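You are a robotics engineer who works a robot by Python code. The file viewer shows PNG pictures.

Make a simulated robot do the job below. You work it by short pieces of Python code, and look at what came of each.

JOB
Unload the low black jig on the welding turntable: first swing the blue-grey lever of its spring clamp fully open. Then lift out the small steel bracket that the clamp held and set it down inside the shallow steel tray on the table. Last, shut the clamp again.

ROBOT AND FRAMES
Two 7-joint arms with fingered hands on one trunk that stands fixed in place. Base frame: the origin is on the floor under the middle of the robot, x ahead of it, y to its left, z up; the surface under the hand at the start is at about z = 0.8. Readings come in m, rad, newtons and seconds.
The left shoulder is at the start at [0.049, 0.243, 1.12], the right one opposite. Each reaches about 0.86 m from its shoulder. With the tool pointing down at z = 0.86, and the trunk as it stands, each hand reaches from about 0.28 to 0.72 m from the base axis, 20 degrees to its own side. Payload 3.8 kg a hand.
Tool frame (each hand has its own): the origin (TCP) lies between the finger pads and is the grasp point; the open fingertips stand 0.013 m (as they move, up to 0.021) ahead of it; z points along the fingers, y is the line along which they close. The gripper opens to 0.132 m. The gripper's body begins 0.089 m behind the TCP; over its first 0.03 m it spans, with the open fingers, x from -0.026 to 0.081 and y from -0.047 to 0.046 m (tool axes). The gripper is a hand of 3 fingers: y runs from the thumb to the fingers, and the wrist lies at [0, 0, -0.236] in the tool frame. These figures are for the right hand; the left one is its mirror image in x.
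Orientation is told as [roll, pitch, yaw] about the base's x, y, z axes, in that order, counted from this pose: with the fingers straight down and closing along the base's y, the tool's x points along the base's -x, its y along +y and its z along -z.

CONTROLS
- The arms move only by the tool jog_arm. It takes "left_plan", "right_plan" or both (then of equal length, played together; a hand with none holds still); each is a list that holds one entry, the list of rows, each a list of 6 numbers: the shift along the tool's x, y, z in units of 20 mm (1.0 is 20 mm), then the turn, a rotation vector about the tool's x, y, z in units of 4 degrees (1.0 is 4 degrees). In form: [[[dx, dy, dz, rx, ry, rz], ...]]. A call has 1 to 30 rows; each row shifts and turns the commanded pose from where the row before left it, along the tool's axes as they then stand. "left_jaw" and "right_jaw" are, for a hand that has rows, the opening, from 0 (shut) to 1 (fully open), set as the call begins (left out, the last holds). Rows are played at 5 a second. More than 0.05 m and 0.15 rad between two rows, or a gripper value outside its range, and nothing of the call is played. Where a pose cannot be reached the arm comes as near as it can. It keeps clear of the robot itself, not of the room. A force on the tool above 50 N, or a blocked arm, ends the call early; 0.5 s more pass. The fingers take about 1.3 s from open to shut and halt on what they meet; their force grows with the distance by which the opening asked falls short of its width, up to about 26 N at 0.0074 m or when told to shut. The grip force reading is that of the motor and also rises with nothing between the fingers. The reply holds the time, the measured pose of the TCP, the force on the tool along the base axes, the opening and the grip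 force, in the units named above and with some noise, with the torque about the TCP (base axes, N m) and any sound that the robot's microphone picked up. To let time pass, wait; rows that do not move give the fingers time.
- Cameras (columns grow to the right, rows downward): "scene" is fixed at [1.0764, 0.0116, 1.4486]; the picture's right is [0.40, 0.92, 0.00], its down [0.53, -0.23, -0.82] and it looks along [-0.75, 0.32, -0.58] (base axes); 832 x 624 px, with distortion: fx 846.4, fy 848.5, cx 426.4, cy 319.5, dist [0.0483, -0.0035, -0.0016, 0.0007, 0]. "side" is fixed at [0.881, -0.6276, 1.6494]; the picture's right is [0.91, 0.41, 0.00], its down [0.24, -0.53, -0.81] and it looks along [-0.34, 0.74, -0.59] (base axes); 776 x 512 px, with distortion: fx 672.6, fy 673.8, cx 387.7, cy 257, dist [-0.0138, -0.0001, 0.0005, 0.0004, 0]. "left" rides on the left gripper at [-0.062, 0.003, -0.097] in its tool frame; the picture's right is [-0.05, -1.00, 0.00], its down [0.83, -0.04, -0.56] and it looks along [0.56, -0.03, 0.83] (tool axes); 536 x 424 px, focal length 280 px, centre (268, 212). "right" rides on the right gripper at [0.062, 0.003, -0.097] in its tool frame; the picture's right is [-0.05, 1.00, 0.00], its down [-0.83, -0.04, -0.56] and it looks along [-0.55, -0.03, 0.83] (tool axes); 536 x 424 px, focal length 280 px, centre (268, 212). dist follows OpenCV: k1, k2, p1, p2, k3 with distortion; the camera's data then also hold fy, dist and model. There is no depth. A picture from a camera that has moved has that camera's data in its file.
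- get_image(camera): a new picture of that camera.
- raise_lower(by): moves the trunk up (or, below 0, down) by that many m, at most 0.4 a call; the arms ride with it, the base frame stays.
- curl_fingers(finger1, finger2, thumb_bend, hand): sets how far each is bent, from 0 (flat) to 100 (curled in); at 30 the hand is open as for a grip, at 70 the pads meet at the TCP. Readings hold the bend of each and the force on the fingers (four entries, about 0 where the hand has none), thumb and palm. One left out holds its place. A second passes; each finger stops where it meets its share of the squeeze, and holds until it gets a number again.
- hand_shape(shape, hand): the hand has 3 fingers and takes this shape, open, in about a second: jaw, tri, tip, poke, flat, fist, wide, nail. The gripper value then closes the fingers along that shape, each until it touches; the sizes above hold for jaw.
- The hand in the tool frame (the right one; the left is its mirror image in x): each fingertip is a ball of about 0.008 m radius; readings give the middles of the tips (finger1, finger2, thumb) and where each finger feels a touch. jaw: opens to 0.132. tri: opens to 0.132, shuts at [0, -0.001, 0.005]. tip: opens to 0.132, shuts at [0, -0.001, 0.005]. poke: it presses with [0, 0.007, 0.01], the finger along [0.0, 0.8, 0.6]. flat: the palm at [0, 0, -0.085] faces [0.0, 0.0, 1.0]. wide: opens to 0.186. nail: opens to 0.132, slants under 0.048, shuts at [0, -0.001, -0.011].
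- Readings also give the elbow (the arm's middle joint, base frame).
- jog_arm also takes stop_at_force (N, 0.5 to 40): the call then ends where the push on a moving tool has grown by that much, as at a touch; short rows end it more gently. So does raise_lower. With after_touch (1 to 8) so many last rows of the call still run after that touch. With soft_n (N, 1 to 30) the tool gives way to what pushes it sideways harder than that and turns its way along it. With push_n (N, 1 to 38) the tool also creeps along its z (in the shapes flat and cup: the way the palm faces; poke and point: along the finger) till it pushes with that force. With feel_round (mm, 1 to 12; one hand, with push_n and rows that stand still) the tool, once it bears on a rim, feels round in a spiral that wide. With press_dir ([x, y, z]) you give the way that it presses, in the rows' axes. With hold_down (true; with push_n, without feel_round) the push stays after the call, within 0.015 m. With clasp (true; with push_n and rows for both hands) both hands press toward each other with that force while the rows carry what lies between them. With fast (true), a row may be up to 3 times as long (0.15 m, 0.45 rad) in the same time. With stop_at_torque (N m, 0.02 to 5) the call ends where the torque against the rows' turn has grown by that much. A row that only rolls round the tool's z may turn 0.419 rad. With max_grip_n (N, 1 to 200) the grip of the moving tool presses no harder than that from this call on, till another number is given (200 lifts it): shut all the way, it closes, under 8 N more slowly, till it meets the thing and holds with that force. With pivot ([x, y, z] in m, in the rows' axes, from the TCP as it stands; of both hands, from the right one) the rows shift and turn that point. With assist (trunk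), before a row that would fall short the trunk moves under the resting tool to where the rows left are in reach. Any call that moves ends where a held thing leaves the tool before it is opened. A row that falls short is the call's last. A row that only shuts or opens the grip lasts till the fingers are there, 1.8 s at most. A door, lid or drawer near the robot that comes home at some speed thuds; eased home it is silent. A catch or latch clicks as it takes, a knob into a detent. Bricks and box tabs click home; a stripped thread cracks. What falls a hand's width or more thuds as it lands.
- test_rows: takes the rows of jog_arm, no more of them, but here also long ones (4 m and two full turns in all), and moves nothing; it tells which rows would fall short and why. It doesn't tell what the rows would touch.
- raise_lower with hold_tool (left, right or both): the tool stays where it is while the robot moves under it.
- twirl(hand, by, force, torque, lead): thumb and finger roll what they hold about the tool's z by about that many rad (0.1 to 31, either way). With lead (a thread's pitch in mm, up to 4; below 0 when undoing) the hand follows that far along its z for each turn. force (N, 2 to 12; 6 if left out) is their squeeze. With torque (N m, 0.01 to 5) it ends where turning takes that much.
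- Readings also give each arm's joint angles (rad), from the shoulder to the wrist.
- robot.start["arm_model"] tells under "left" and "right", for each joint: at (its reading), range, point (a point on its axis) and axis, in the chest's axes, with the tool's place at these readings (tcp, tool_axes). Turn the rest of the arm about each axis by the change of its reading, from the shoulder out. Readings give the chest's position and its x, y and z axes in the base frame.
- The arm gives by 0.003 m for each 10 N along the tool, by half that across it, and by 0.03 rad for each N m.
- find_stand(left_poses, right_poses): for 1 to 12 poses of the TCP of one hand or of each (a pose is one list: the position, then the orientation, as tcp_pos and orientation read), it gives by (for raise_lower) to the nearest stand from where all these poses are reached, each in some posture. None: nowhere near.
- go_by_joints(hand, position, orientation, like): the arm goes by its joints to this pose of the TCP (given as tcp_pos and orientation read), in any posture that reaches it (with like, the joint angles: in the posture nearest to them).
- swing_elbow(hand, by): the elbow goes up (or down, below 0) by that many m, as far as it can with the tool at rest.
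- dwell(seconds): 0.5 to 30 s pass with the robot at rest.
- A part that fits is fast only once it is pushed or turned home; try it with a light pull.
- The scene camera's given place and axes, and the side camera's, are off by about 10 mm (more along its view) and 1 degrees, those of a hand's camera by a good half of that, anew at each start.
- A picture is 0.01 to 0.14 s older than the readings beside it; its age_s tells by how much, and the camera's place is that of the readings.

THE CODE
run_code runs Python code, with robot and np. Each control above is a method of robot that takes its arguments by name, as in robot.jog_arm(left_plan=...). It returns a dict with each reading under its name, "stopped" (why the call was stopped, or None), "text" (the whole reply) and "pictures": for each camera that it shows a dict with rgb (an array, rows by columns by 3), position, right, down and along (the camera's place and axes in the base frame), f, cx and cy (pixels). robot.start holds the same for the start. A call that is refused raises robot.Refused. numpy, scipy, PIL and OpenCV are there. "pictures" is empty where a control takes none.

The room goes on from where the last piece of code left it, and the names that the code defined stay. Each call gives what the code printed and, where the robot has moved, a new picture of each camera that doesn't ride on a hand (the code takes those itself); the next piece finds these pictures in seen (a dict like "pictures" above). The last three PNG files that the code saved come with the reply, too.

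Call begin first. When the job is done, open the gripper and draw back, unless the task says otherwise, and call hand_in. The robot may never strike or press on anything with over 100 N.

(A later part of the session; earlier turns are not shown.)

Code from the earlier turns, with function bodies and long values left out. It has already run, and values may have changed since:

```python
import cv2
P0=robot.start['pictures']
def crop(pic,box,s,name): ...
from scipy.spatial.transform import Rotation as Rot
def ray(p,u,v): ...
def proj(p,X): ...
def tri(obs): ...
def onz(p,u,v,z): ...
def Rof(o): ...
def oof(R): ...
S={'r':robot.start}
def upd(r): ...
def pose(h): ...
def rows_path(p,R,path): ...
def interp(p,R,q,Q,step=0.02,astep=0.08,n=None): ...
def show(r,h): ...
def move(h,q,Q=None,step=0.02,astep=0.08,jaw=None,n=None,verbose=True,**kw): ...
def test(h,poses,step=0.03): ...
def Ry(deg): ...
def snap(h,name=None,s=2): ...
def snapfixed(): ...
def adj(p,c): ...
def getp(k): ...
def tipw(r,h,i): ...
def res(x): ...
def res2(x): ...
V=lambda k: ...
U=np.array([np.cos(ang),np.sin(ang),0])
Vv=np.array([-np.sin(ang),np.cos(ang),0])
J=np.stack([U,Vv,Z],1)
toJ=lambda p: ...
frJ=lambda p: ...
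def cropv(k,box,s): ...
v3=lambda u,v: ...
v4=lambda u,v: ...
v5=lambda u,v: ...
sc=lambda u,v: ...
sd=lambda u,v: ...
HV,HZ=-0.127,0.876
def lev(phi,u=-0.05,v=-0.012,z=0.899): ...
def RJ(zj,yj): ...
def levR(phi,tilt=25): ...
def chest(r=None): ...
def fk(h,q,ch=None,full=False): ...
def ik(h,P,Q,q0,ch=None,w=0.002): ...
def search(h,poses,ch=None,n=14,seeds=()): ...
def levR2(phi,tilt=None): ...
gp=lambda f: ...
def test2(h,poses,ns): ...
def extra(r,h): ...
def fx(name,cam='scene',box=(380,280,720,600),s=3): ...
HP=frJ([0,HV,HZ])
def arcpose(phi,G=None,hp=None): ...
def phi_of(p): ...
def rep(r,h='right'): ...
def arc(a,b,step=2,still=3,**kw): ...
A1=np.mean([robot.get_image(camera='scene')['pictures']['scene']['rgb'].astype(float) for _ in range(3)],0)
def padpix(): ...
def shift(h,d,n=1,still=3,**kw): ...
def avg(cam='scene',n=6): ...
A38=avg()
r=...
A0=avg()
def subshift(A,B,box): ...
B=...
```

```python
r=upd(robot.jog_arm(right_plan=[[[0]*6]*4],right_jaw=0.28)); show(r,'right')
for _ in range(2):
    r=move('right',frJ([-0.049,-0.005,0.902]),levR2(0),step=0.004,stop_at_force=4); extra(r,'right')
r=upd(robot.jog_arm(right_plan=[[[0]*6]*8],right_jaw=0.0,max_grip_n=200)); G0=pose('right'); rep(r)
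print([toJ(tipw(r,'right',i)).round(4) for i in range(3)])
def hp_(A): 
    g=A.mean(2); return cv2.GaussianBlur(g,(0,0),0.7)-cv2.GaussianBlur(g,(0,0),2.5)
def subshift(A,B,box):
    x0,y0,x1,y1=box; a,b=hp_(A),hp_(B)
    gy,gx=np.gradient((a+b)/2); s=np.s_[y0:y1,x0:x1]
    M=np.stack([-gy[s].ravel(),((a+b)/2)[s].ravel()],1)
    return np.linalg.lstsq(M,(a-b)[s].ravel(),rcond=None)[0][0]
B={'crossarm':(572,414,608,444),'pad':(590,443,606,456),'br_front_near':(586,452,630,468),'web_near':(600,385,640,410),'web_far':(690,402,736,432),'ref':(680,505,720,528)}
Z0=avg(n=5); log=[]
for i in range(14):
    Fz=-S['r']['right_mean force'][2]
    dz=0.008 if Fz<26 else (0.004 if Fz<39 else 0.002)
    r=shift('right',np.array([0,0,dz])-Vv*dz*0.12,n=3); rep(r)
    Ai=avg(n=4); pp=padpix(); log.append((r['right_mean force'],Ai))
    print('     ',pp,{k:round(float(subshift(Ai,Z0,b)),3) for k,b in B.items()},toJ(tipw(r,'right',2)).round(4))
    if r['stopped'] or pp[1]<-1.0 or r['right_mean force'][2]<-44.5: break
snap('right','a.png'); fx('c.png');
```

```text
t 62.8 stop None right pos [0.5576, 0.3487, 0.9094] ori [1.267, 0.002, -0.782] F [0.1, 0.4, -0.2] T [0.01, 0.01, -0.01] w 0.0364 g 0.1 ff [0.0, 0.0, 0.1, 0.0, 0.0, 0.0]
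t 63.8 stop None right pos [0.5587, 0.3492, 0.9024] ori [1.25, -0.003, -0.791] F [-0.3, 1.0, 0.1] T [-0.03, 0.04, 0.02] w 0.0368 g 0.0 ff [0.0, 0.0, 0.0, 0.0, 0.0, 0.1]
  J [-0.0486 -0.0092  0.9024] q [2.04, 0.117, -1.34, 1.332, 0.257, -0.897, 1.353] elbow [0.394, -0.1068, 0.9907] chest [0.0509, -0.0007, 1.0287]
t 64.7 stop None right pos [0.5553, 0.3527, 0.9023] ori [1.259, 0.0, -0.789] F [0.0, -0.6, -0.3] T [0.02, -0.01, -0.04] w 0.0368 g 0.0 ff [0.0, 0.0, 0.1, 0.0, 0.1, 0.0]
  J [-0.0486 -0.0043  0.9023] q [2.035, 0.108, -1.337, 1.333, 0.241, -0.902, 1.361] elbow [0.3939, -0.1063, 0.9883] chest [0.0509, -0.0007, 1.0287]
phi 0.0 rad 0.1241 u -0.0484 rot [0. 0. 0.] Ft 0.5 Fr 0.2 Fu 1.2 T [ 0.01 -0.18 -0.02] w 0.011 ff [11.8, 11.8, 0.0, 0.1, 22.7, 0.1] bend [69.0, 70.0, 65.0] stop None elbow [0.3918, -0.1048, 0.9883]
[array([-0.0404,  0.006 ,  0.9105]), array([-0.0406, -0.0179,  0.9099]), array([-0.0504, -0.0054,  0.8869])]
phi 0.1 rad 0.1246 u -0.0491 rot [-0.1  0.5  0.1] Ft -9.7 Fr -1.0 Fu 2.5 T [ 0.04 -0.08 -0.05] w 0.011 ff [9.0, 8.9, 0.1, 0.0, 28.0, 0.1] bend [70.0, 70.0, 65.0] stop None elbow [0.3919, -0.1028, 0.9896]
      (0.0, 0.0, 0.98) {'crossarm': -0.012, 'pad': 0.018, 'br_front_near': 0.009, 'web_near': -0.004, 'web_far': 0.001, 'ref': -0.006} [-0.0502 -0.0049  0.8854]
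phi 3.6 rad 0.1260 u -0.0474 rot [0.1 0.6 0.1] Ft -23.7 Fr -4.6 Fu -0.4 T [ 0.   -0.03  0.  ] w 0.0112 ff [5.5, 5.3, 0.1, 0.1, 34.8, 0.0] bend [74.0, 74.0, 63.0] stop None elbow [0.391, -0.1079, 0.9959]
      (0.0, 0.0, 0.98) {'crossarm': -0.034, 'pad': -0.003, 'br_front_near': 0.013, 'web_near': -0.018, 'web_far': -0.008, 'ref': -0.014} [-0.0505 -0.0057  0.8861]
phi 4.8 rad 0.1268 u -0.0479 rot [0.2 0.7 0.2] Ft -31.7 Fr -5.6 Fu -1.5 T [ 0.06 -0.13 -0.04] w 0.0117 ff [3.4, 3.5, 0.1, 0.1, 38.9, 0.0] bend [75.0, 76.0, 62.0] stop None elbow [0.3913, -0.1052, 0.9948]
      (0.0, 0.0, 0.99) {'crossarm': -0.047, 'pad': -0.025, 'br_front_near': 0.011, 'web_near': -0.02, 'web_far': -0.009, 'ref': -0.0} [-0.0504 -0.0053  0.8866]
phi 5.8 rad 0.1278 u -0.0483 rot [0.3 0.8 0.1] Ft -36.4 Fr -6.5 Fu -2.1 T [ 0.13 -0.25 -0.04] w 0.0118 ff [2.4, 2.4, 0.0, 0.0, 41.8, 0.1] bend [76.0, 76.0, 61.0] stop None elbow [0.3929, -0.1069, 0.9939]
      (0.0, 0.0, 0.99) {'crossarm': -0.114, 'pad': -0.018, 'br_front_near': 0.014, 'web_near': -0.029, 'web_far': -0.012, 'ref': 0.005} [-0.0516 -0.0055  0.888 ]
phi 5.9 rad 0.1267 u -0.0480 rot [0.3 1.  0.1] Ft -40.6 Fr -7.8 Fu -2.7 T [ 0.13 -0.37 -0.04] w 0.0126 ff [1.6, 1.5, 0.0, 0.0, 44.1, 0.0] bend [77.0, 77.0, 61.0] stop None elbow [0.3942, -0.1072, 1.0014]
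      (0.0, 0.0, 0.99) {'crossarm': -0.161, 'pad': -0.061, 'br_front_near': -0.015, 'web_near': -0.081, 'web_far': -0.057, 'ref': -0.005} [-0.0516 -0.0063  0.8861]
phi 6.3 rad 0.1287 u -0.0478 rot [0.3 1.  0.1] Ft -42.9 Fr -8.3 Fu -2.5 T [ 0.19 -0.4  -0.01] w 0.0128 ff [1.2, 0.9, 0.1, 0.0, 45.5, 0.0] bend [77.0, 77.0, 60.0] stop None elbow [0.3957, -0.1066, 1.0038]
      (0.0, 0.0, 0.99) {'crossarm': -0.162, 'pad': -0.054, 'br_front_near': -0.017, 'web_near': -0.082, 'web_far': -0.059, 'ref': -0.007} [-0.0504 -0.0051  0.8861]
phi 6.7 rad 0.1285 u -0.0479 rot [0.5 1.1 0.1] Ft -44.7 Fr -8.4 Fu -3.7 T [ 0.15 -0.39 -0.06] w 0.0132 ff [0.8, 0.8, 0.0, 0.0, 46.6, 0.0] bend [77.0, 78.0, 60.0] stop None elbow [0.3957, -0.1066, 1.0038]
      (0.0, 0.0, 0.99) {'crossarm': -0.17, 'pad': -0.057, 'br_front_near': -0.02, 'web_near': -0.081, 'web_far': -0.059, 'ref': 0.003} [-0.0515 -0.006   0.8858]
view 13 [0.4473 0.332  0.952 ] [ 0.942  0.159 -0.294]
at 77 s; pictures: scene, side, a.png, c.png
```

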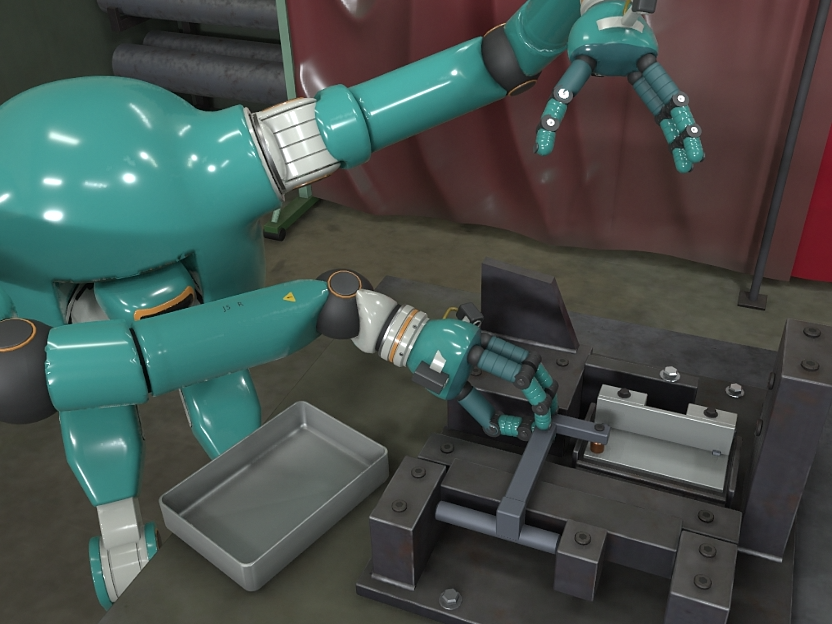

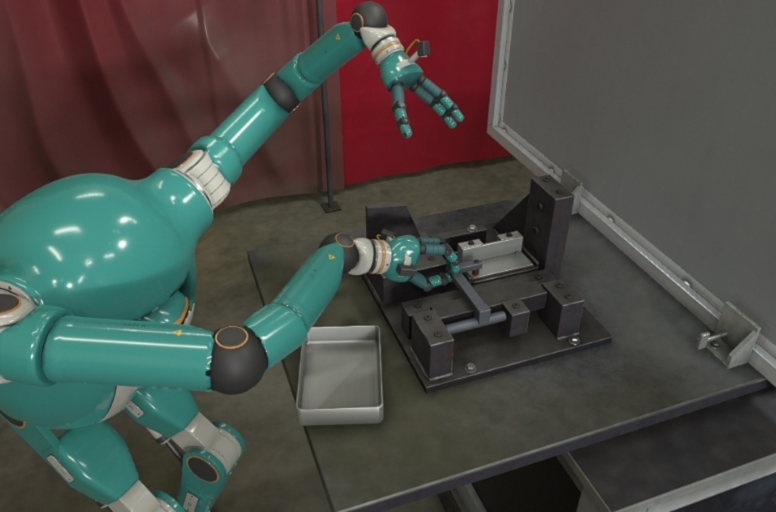

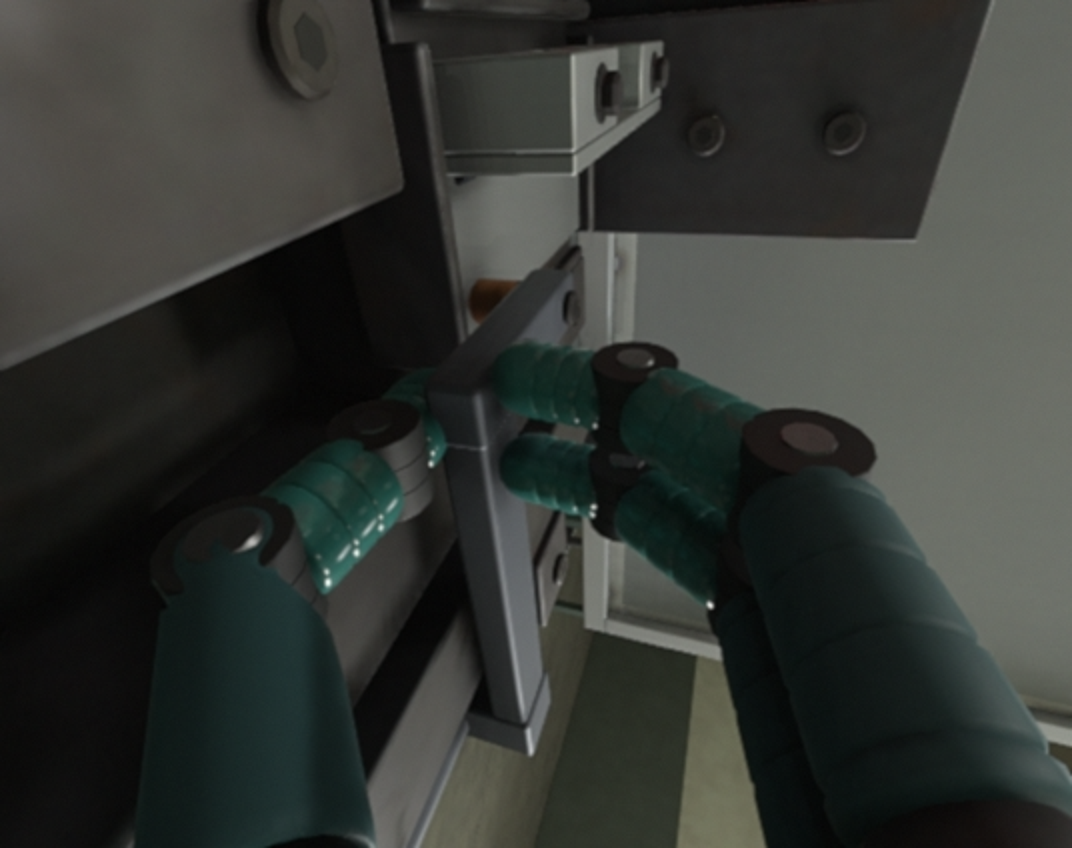

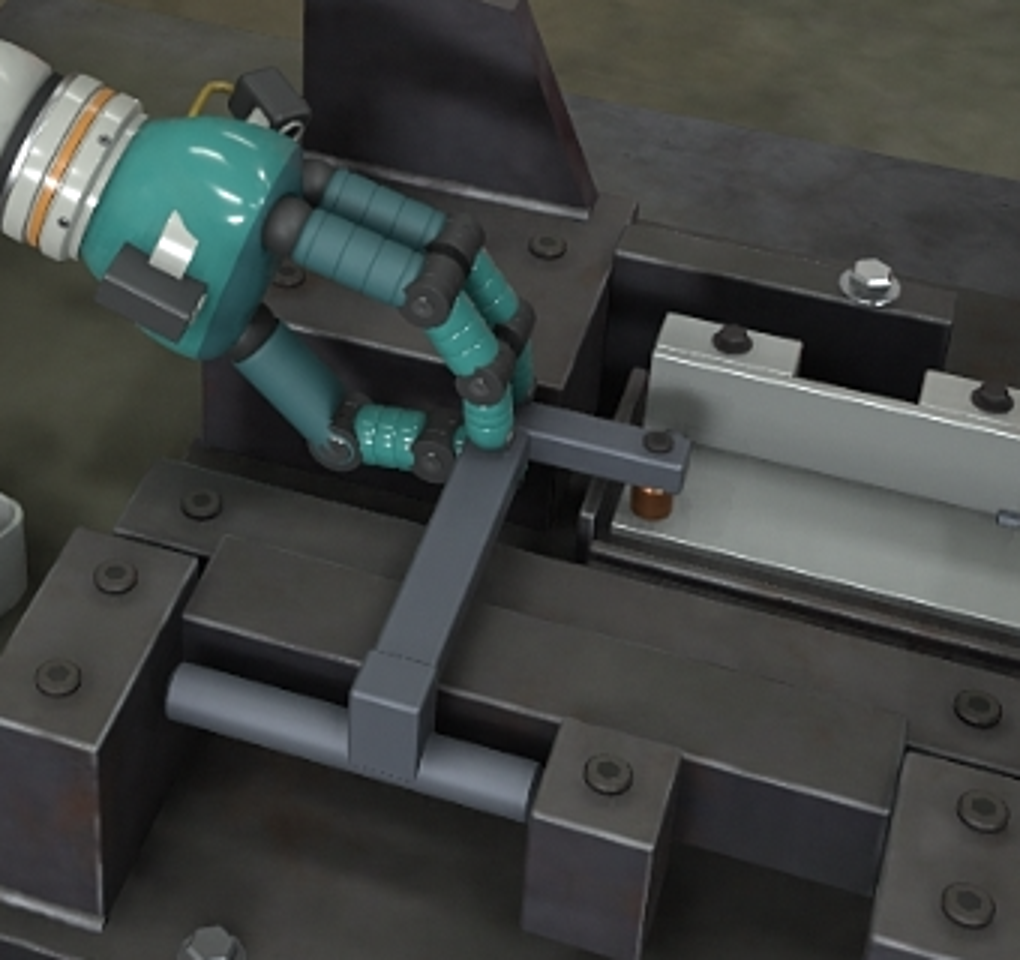

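```python
for i in range(2):
    r=upd(robot.dwell(seconds=4)); rep(r)
    Ai=avg(n=4); log.append((r['right_mean force'],Ai))
    print('     ',padpix(),{k:round(float(subshift(Ai,Z0,b)),3) for k,b in B.items()})
for i in range(5):
    Fm=np.array(S['r']['right_mean force']); Fj=Fm@J
    if np.linalg.norm(Fm)>47.5: break
    r=shift('right',np.array([0,0,0.0012])-Vv*0.0006+U*0.0003*np.sign(Fj[0]),n=2); rep(r)
    Ai=avg(n=4); pp=padpix(); log.append((r['right_mean force'],Ai))
    print('     ',(np.array(r['right_mean force'])@J).round(1),pp,{k:round(float(subshift(Ai,Z0,b)),3) for k,b in B.items()})
    if r['stopped'] or pp[1]<-1: break
crop({'rgb':np.clip(128+6*(log[-1][1]-log[4][1]),0,255).astype(np.uint8)},(400,340,800,624),3,'a.png')
crop({'rgb':np.clip(128+6*(log[4][1]-log[3][1]),0,255).astype(np.uint8)},(400,340,800,624),3,'b.png')
```

```text
phi 6.7 rad 0.1285 u -0.0479 rot [0.5 1.1 0.1] Ft -44.7 Fr -8.3 Fu -3.3 T [ 0.17 -0.41 -0.07] w 0.0132 ff [0.8, 0.6, 0.0, 0.0, 46.3, 0.1] bend [77.0, 78.0, 60.0] stop None elbow [0.3957, -0.1066, 1.0038]
      (0.0, 0.0, 0.98) {'crossarm': -0.192, 'pad': -0.076, 'br_front_near': -0.021, 'web_near': -0.083, 'web_far': -0.058, 'ref': -0.011}
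phi 6.7 rad 0.1285 u -0.0479 rot [0.5 1.1 0.1] Ft -44.6 Fr -8.2 Fu -3.2 T [ 0.16 -0.43 -0.09] w 0.0132 ff [0.8, 0.6, 0.0, 0.0, 46.3, 0.1] bend [77.0, 78.0, 60.0] stop None elbow [0.3957, -0.1066, 1.0038]
      (0.0, 0.0, 0.98) {'crossarm': -0.208, 'pad': -0.083, 'br_front_near': -0.02, 'web_near': -0.081, 'web_far': -0.06, 'ref': -0.012}
phi 7.2 rad 0.1277 u -0.0479 rot [0.5 1.  0.1] Ft -46.6 Fr -8.5 Fu -1.5 T [ 0.18 -0.53 -0.05] w 0.0131 ff [0.6, 0.5, 0.0, 0.0, 47.7, 0.0] bend [78.0, 78.0, 60.0] stop None elbow [0.3944, -0.1095, 1.0015]
      [ -1.5   7.6 -46.8] (0.0, 0.0, 0.98) {'crossarm': -0.263, 'pad': -0.139, 'br_front_near': -0.018, 'web_near': -0.081, 'web_far': -0.058, 'ref': -0.006}
phi 7.2 rad 0.1278 u -0.0479 rot [0.5 1.  0.1] Ft -47.1 Fr -8.9 Fu -1.9 T [ 0.19 -0.52 -0.06] w 0.0133 ff [0.5, 0.4, 0.0, 0.1, 47.8, 0.0] bend [78.0, 78.0, 60.0] stop None elbow [0.3944, -0.1095, 1.0015]
      [ -1.9   7.5 -47.3] (0.0, -0.25, 0.98) {'crossarm': -0.353, 'pad': -0.196, 'br_front_near': -0.025, 'web_near': -0.082, 'web_far': -0.059, 'ref': -0.005}
at 87 s; pictures: scene, side, a.png, b.png
```

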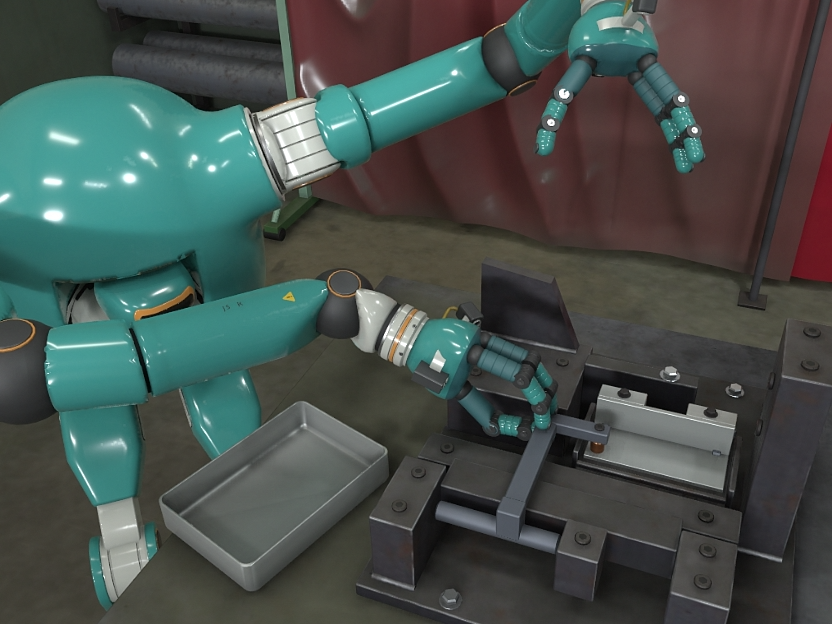

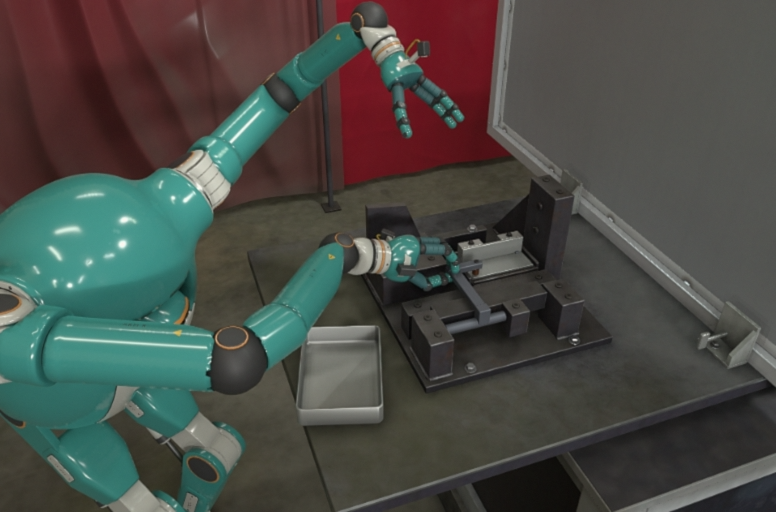

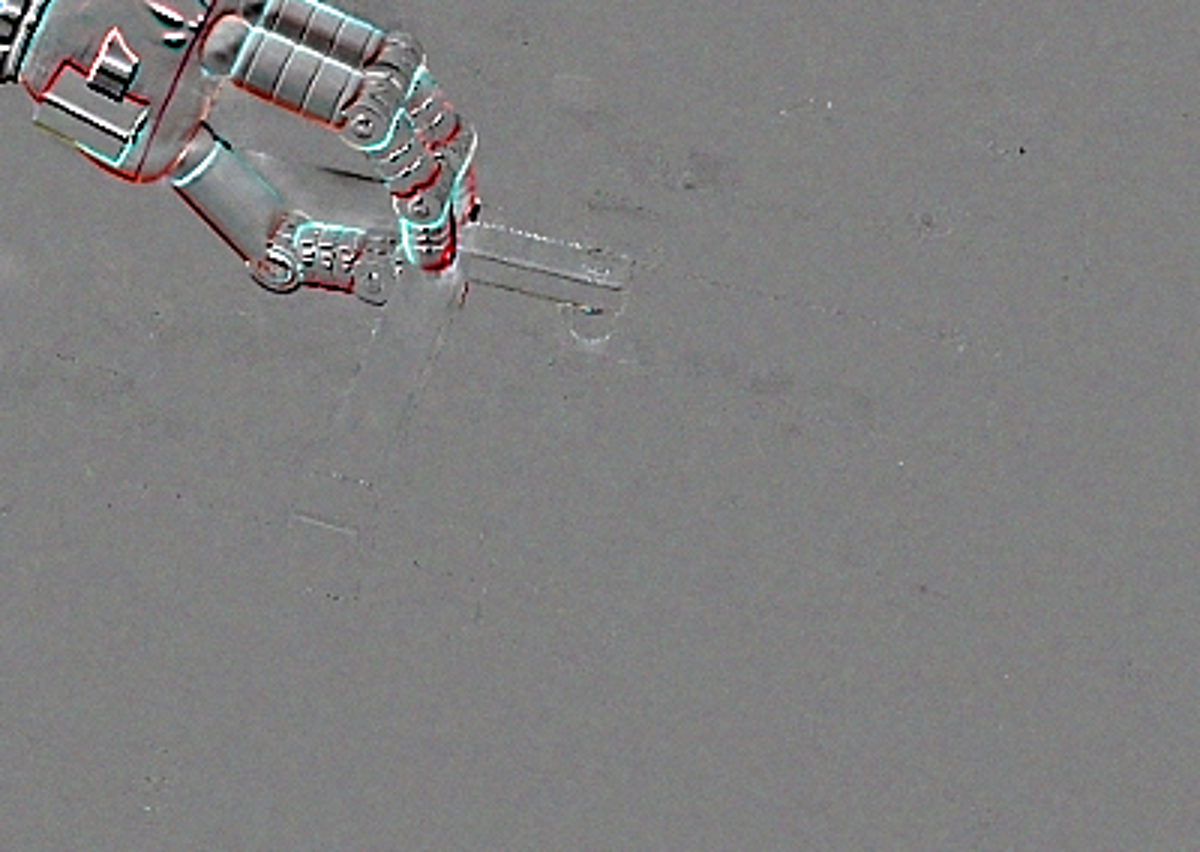

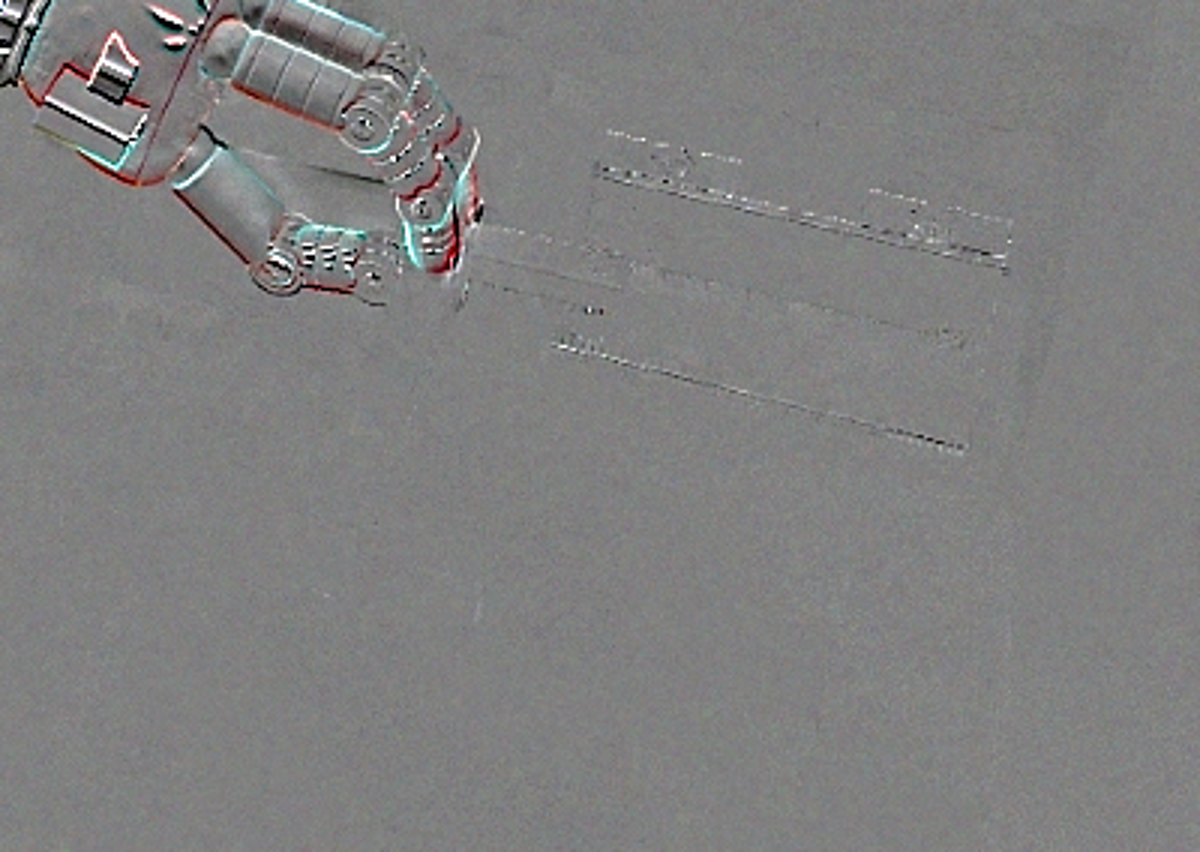

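```python
for i in range(10):
    r=shift('right',np.array([0,0,0.0009])-Vv*0.00018,n=3); rep(r)
    pp=padpix()
    print('     ',(np.array(r.get('right_mean force',r['right_ft_force']))@J).round(1),pp,toJ(tipw(r,'right',2)).round(4))
    if r['stopped'] or np.linalg.norm(r['right_mean force'])>49: break
snap('right','a.png'); fx('c.png');
```

```text
phi 7.2 rad 0.1273 u -0.0479 rot [0.5 0.8 0.2] Ft -47.0 Fr -8.7 Fu -1.6 T [ 0.24 -0.54 -0.09] w 0.0133 ff [0.4, 0.4, 0.0, 0.0, 48.3, 0.0] bend [78.0, 78.0, 60.0] stop None elbow [0.3944, -0.1095, 1.0015]
      [ -1.6   7.5 -47.2] (0.0, -0.75, 0.97) [-0.0512 -0.0068  0.8861]
phi 8.0 rad 0.1284 u -0.0473 rot [0.6 0.7 0.2] Ft -47.2 Fr -8.7 Fu 0.4 T [ 0.22 -0.59 -0.08] w 0.0133 ff [0.4, 0.2, 0.0, 0.0, 48.1, 0.0] bend [78.0, 78.0, 60.0] stop None elbow [0.3933, -0.1066, 1.0052]
      [  0.4   8.3 -47.2] (0.0, -1.25, 0.97) [-0.0506 -0.0065  0.8883]
phi 8.3 rad 0.1284 u -0.0481 rot [0.6 0.7 0.2] Ft -47.3 Fr -8.9 Fu 0.8 T [ 0.2  -0.55 -0.05] w 0.0133 ff [0.4, 0.2, 0.1, 0.0, 48.2, 0.0] bend [78.0, 78.0, 60.0] stop None elbow [0.3942, -0.1091, 1.004]
      [  0.8   8.4 -47.4] (0.25, -1.5, 0.96) [-0.0513 -0.0067  0.8889]
phi 8.5 rad 0.1292 u -0.0476 rot [0.6 0.7 0.2] Ft -48.0 Fr -8.1 Fu 0.4 T [ 0.28 -0.53 -0.09] w 0.0133 ff [0.6, 0.1, 0.0, 0.0, 48.4, 0.0] bend [78.0, 78.0, 60.0] stop None elbow [0.3933, -0.111, 1.0037]
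      [  0.4   9.5 -47.8] (0.25, -2.25, 0.96) [-0.0508 -0.006   0.8895]
phi 9.2 rad 0.1286 u -0.0474 rot [0.6 0.9 0.1] Ft -46.9 Fr -9.2 Fu -2.0 T [ 0.26 -0.54 -0.11] w 0.0133 ff [0.6, 0.1, 0.1, 0.0, 48.1, 0.0] bend [78.0, 78.0, 60.0] stop None elbow [0.3933, -0.111, 1.0037]
      [ -2.    8.8 -47. ] (0.25, -2.75, 0.96) [-0.0508 -0.0072  0.8909]
phi 9.6 rad 0.1281 u -0.0480 rot [0.6 0.8 0.3] Ft -47.8 Fr -9.6 Fu -0.2 T [ 0.29 -0.56 -0.08] w 0.0133 ff [0.6, 0.1, 0.0, 0.0, 48.4, 0.0] bend [78.0, 78.0, 60.0] stop None elbow [0.3933, -0.111, 1.0037]
      [ -0.2   9.1 -47.9] (0.25, -3.25, 0.96) [-0.0513 -0.008   0.8915]
phi 9.7 rad 0.1291 u -0.0479 rot [0.6 0.8 0.3] Ft -47.8 Fr -9.4 Fu -0.3 T [ 0.26 -0.58 -0.1 ] w 0.0133 ff [0.6, 0.1, 0.0, 0.0, 48.8, 0.0] bend [78.0, 78.0, 60.0] stop None elbow [0.395, -0.1095, 1.0023]
      [ -0.3   9.3 -47.8] (0.25, -3.75, 0.96) [-0.0512 -0.0072  0.8921]
phi 10.8 rad 0.1291 u -0.0475 rot [0.6 0.9 0.1] Ft -47.4 Fr -9.6 Fu -2.6 T [ 0.33 -0.52 -0.09] w 0.0135 ff [0.8, 0.0, 0.0, 0.0, 48.6, 0.1] bend [78.0, 78.0, 60.0] stop None elbow [0.3926, -0.1087, 1.0077]
      [ -2.6   9.9 -47.3] (0.25, -4.5, 0.94) [-0.0509 -0.0081  0.8943]
phi 11.1 rad 0.1291 u -0.0478 rot [0.6 0.8 0.1] Ft -46.4 Fr -10.4 Fu -0.3 T [ 0.27 -0.55 -0.12] w 0.0134 ff [1.0, 0.1, 0.1, 0.0, 48.0, 0.0] bend [78.0, 78.0, 60.0] stop None elbow [0.3972, -0.1094, 1.0081]
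      [ -0.3   9.  -46.7] (0.5, -5.25, 0.94) [-0.0511 -0.0084  0.8949]
phi 11.6 rad 0.1310 u -0.0482 rot [0.7 0.9 0.2] Ft -45.1 Fr -11.3 Fu -2.3 T [ 0.28 -0.49 -0.1 ] w 0.0134 ff [1.2, 0.1, 0.1, 0.1, 47.3, 0.1] bend [78.0, 78.0, 60.0] stop None elbow [0.3953, -0.1085, 1.0085]
      [ -2.3   8.1 -45.8] (0.25, -6.25, 0.94) [-0.0516 -0.0071  0.8967]
view 14 [0.4499 0.3312 0.964 ] [ 0.942  0.16  -0.297]
at 100 s; pictures: scene, side, a.png, c.png
```

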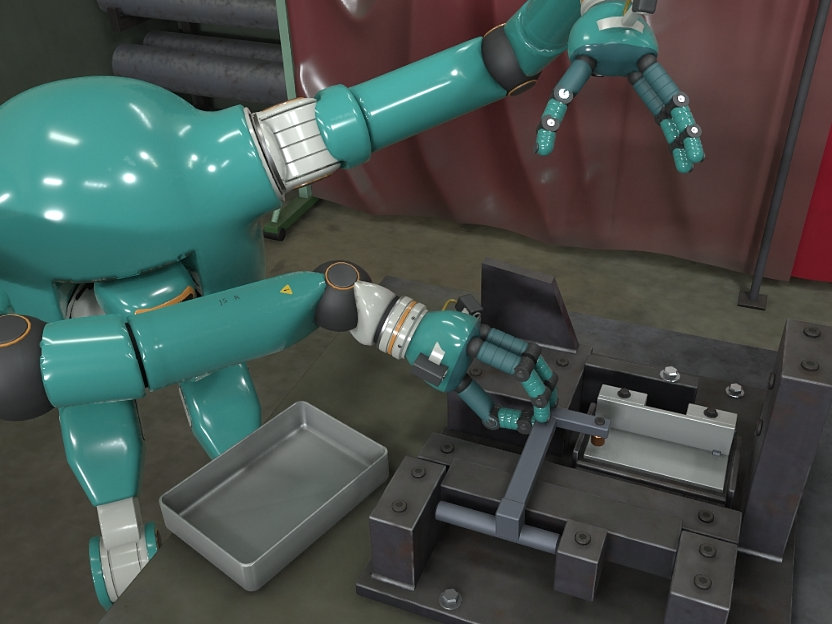

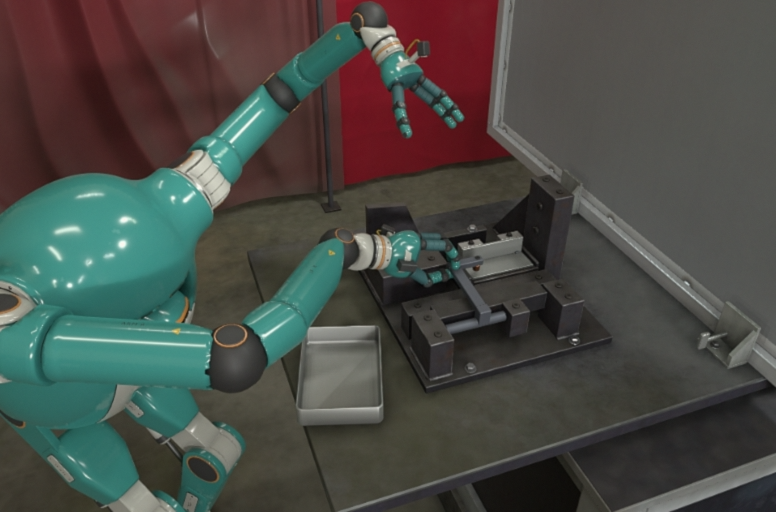

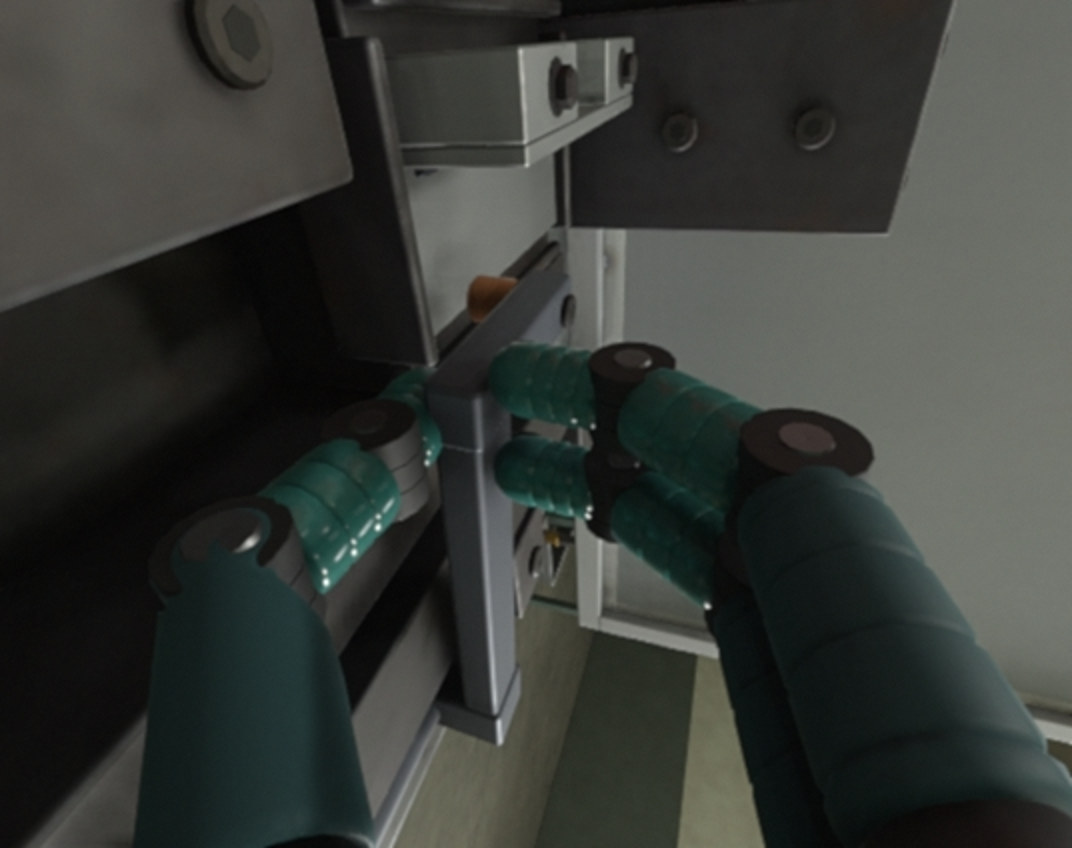

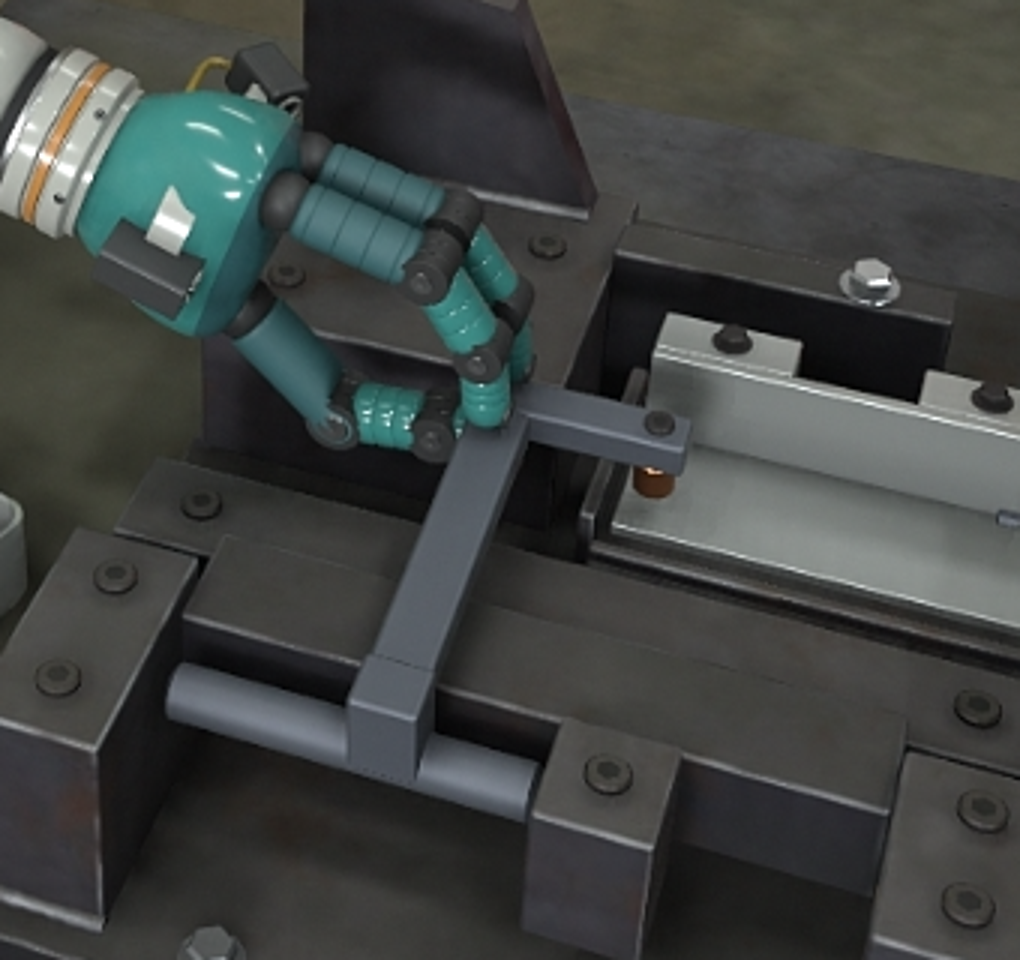

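```python
T0=np.array([-0.0505,-0.0054,0.8865])
def lam(r=None):
    r=r or S['r']; t=toJ(tipw(r,'right',2))
    return np.degrees(np.arctan2(t[2]-HZ,t[1]-HV)-np.arctan2(T0[2]-HZ,T0[1]-HV)),t
def state(r=None):
    r=r or S['r']; l,t=lam(r)
    a=np.radians(l+8); er=np.array([0,np.cos(a),np.sin(a)]); et=np.array([0,-np.sin(a),np.cos(a)])
    F=np.array(r.get('right_mean force',r['right_ft_force']))@J
    rv=np.degrees(Rot.from_matrix(Rof(r['right_orientation'])@G0[1].T).as_rotvec()@J)
    return dict(l=l,t=t,er=er,et=et,Ft=F@et,Fr=F@er,Fu=F[0],rv=rv,F=F,rad=np.hypot(t[1]-HV,t[2]-HZ))
def prs(r):
    s=state(r)
    print(f"t{r['clock']} lam {s['l']:.1f} rad {s['rad']:.4f} u {s['t'][0]:.4f} rot {s['rv'].round(1)} Ft {s['Ft']:.1f} Fr {s['Fr']:.1f} Fu {s['Fu']:.1f} T {(np.array(r['right_ft_torque'])@J).round(2)} w {r['right_grip_width']} ff {[r['right_finger forces'][i] for i in (0,1,4)]} bend {r['right_bend']} stop {r['stopped']} elb {r['right_elbow']}")
    for l in r['text'].split('\n'):
        if not l.startswith(('left','right','clock','trunk','chest')): print('  >>',l)
def astep(dl,n=4,k=0.00022,maxrot=3,still=3,**kw):
    s=state(); p,R=pose('right'); tw=frJ(s['t'])
    Rr=Rot.from_rotvec(U*np.radians(dl)).as_matrix()
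    tn=HP+Rr@(tw-HP)+J@(s['er']*np.clip(s['Fr']*k,-0.002,0.002)+np.array([np.clip(s['Fu']*k,-0.002,0.002),0,0]))
    dr=dl+np.clip(s['l']-s['rv'][0],-maxrot,maxrot)*0.7
    Rh=Rot.from_rotvec(U*np.radians(dr)).as_matrix()
    Q=Rh@R; q=tn+Rh@(p-tw)
    rows=rows_path(p,R,interp(p,R,q,Q,n=n))+[[0]*6]*still
    r=upd(robot.jog_arm(right_plan=[rows],**kw)); prs(r); return r
prs(S['r'])
for i in range(12):
    Ft=abs(state()['Ft'])
    r=astep(0.5 if Ft>44 else (1.0 if Ft>38 else 2),maxrot=1.5)
    if r['stopped'] or np.linalg.norm(r['right_mean force'])>49: break
snap('right','a.png'); fx('c.png');
```

```text
t100.2 lam 4.9 rad 0.1217 u -0.0516 rot [0.7 0.9 0.2] Ft -46.5 Fr -2.3 Fu -2.3 T [ 0.28 -0.49 -0.1 ] w 0.0134 ff [1.2, 0.1, 47.3] bend [78.0, 78.0, 60.0] stop None elb [0.3953, -0.1085, 1.0085]
t101.7 lam 5.8 rad 0.1210 u -0.0515 rot [2.  0.9 0.2] Ft -44.1 Fr -0.2 Fu 1.3 T [ 0.31 -0.53 -0.12] w 0.0131 ff [1.2, 0.0, 44.7] bend [78.0, 78.0, 60.0] stop None elb [0.3946, -0.1119, 1.0063]
t103.2 lam 6.9 rad 0.1208 u -0.0514 rot [3.2 0.9 0.3] Ft -43.0 Fr -1.2 Fu -0.5 T [ 0.18 -0.48 -0.14] w 0.0131 ff [1.1, 0.1, 44.1] bend [78.0, 78.0, 60.0] stop None elb [0.3964, -0.1144, 1.004]
t104.7 lam 8.9 rad 0.1209 u -0.0506 rot [5.7 0.7 0. ] Ft -40.2 Fr -1.2 Fu -0.9 T [ 0.18 -0.42 -0.13] w 0.013 ff [1.4, 0.4, 41.1] bend [78.0, 78.0, 60.0] stop None elb [0.3985, -0.1164, 1.0012]
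t106.2 lam 10.1 rad 0.1199 u -0.0512 rot [7.4 0.6 0.3] Ft -37.3 Fr -2.3 Fu -0.7 T [ 0.15 -0.4  -0.13] w 0.0124 ff [1.8, 0.6, 39.6] bend [78.0, 78.0, 60.0] stop None elb [0.3974, -0.1201, 0.9992]
t107.7 lam 18.5 rad 0.1206 u -0.0519 rot [10.1  0.2 -0.3] Ft -26.1 Fr -7.8 Fu 2.0 T [ 0.16 -0.32 -0.02] w 0.0108 ff [7.2, 2.3, 36.0] bend [76.0, 78.0, 62.0] stop None elb [0.3996, -0.1241, 1.0053]
t110.2 lam 24.3 rad 0.1208 u -0.0495 rot [13.3  0.4 -0.3] Ft -18.6 Fr -8.0 Fu -0.1 T [ 0.07 -0.25 -0.06] w 0.0109 ff [9.6, 4.7, 33.7] bend [75.0, 77.0, 62.0] stop None elb [0.4035, -0.1351, 1.0055]
t111.7 lam 27.4 rad 0.1219 u -0.0519 rot [16.   0.2  0.1] Ft -15.4 Fr -6.6 Fu 0.3 T [ 0.1  -0.28 -0.05] w 0.0108 ff [10.9, 5.6, 32.6] bend [75.0, 77.0, 63.0] stop None elb [0.4056, -0.1357, 1.0032]
t113.9 lam 30.1 rad 0.1214 u -0.0532 rot [19.1  0.2  0.1] Ft -13.0 Fr -5.2 Fu -0.6 T [ 0.09 -0.23 -0.05] w 0.0104 ff [11.6, 7.7, 31.6] bend [74.0, 76.0, 63.0] stop None elb [0.4068, -0.141, 0.9999]
t115.6 lam 31.9 rad 0.1216 u -0.0517 rot [22.2 -0.   0.2] Ft -11.9 Fr -3.4 Fu 1.4 T [ 0.06 -0.27 -0.06] w 0.01 ff [11.4, 8.4, 31.0] bend [74.0, 76.0, 63.0] stop None elb [0.4063, -0.1453, 0.9963]
t117.1 lam 35.2 rad 0.1224 u -0.0521 rot [25.4 -0.4  0.2] Ft -9.9 Fr -2.7 Fu 0.2 T [ 0.04 -0.19 -0.08] w 0.0104 ff [11.0, 9.3, 29.6] bend [74.0, 76.0, 63.0] stop None elb [0.4075, -0.1526, 0.99]
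t118.6 lam 37.5 rad 0.1210 u -0.0517 rot [28.4 -0.3  0. ] Ft -7.8 Fr -1.9 Fu -0.1 T [-0.02 -0.23 -0.11] w 0.0106 ff [11.0, 10.6, 28.6] bend [74.0, 76.0, 63.0] stop None elb [0.4092, -0.1527, 0.9884]
t120.3 lam 40.9 rad 0.1229 u -0.0523 rot [31.3 -0.4  0.1] Ft -6.5 Fr -1.4 Fu 0.2 T [-0.01 -0.22 -0.13] w 0.0109 ff [12.2, 10.4, 28.3] bend [74.0, 76.0, 63.0] stop None elb [0.4065, -0.16, 0.9831]
view 15 [0.4987 0.2766 1.046 ] [ 0.791  0.321 -0.522]
at 120 s; pictures: scene, side, a.png, c.png
```

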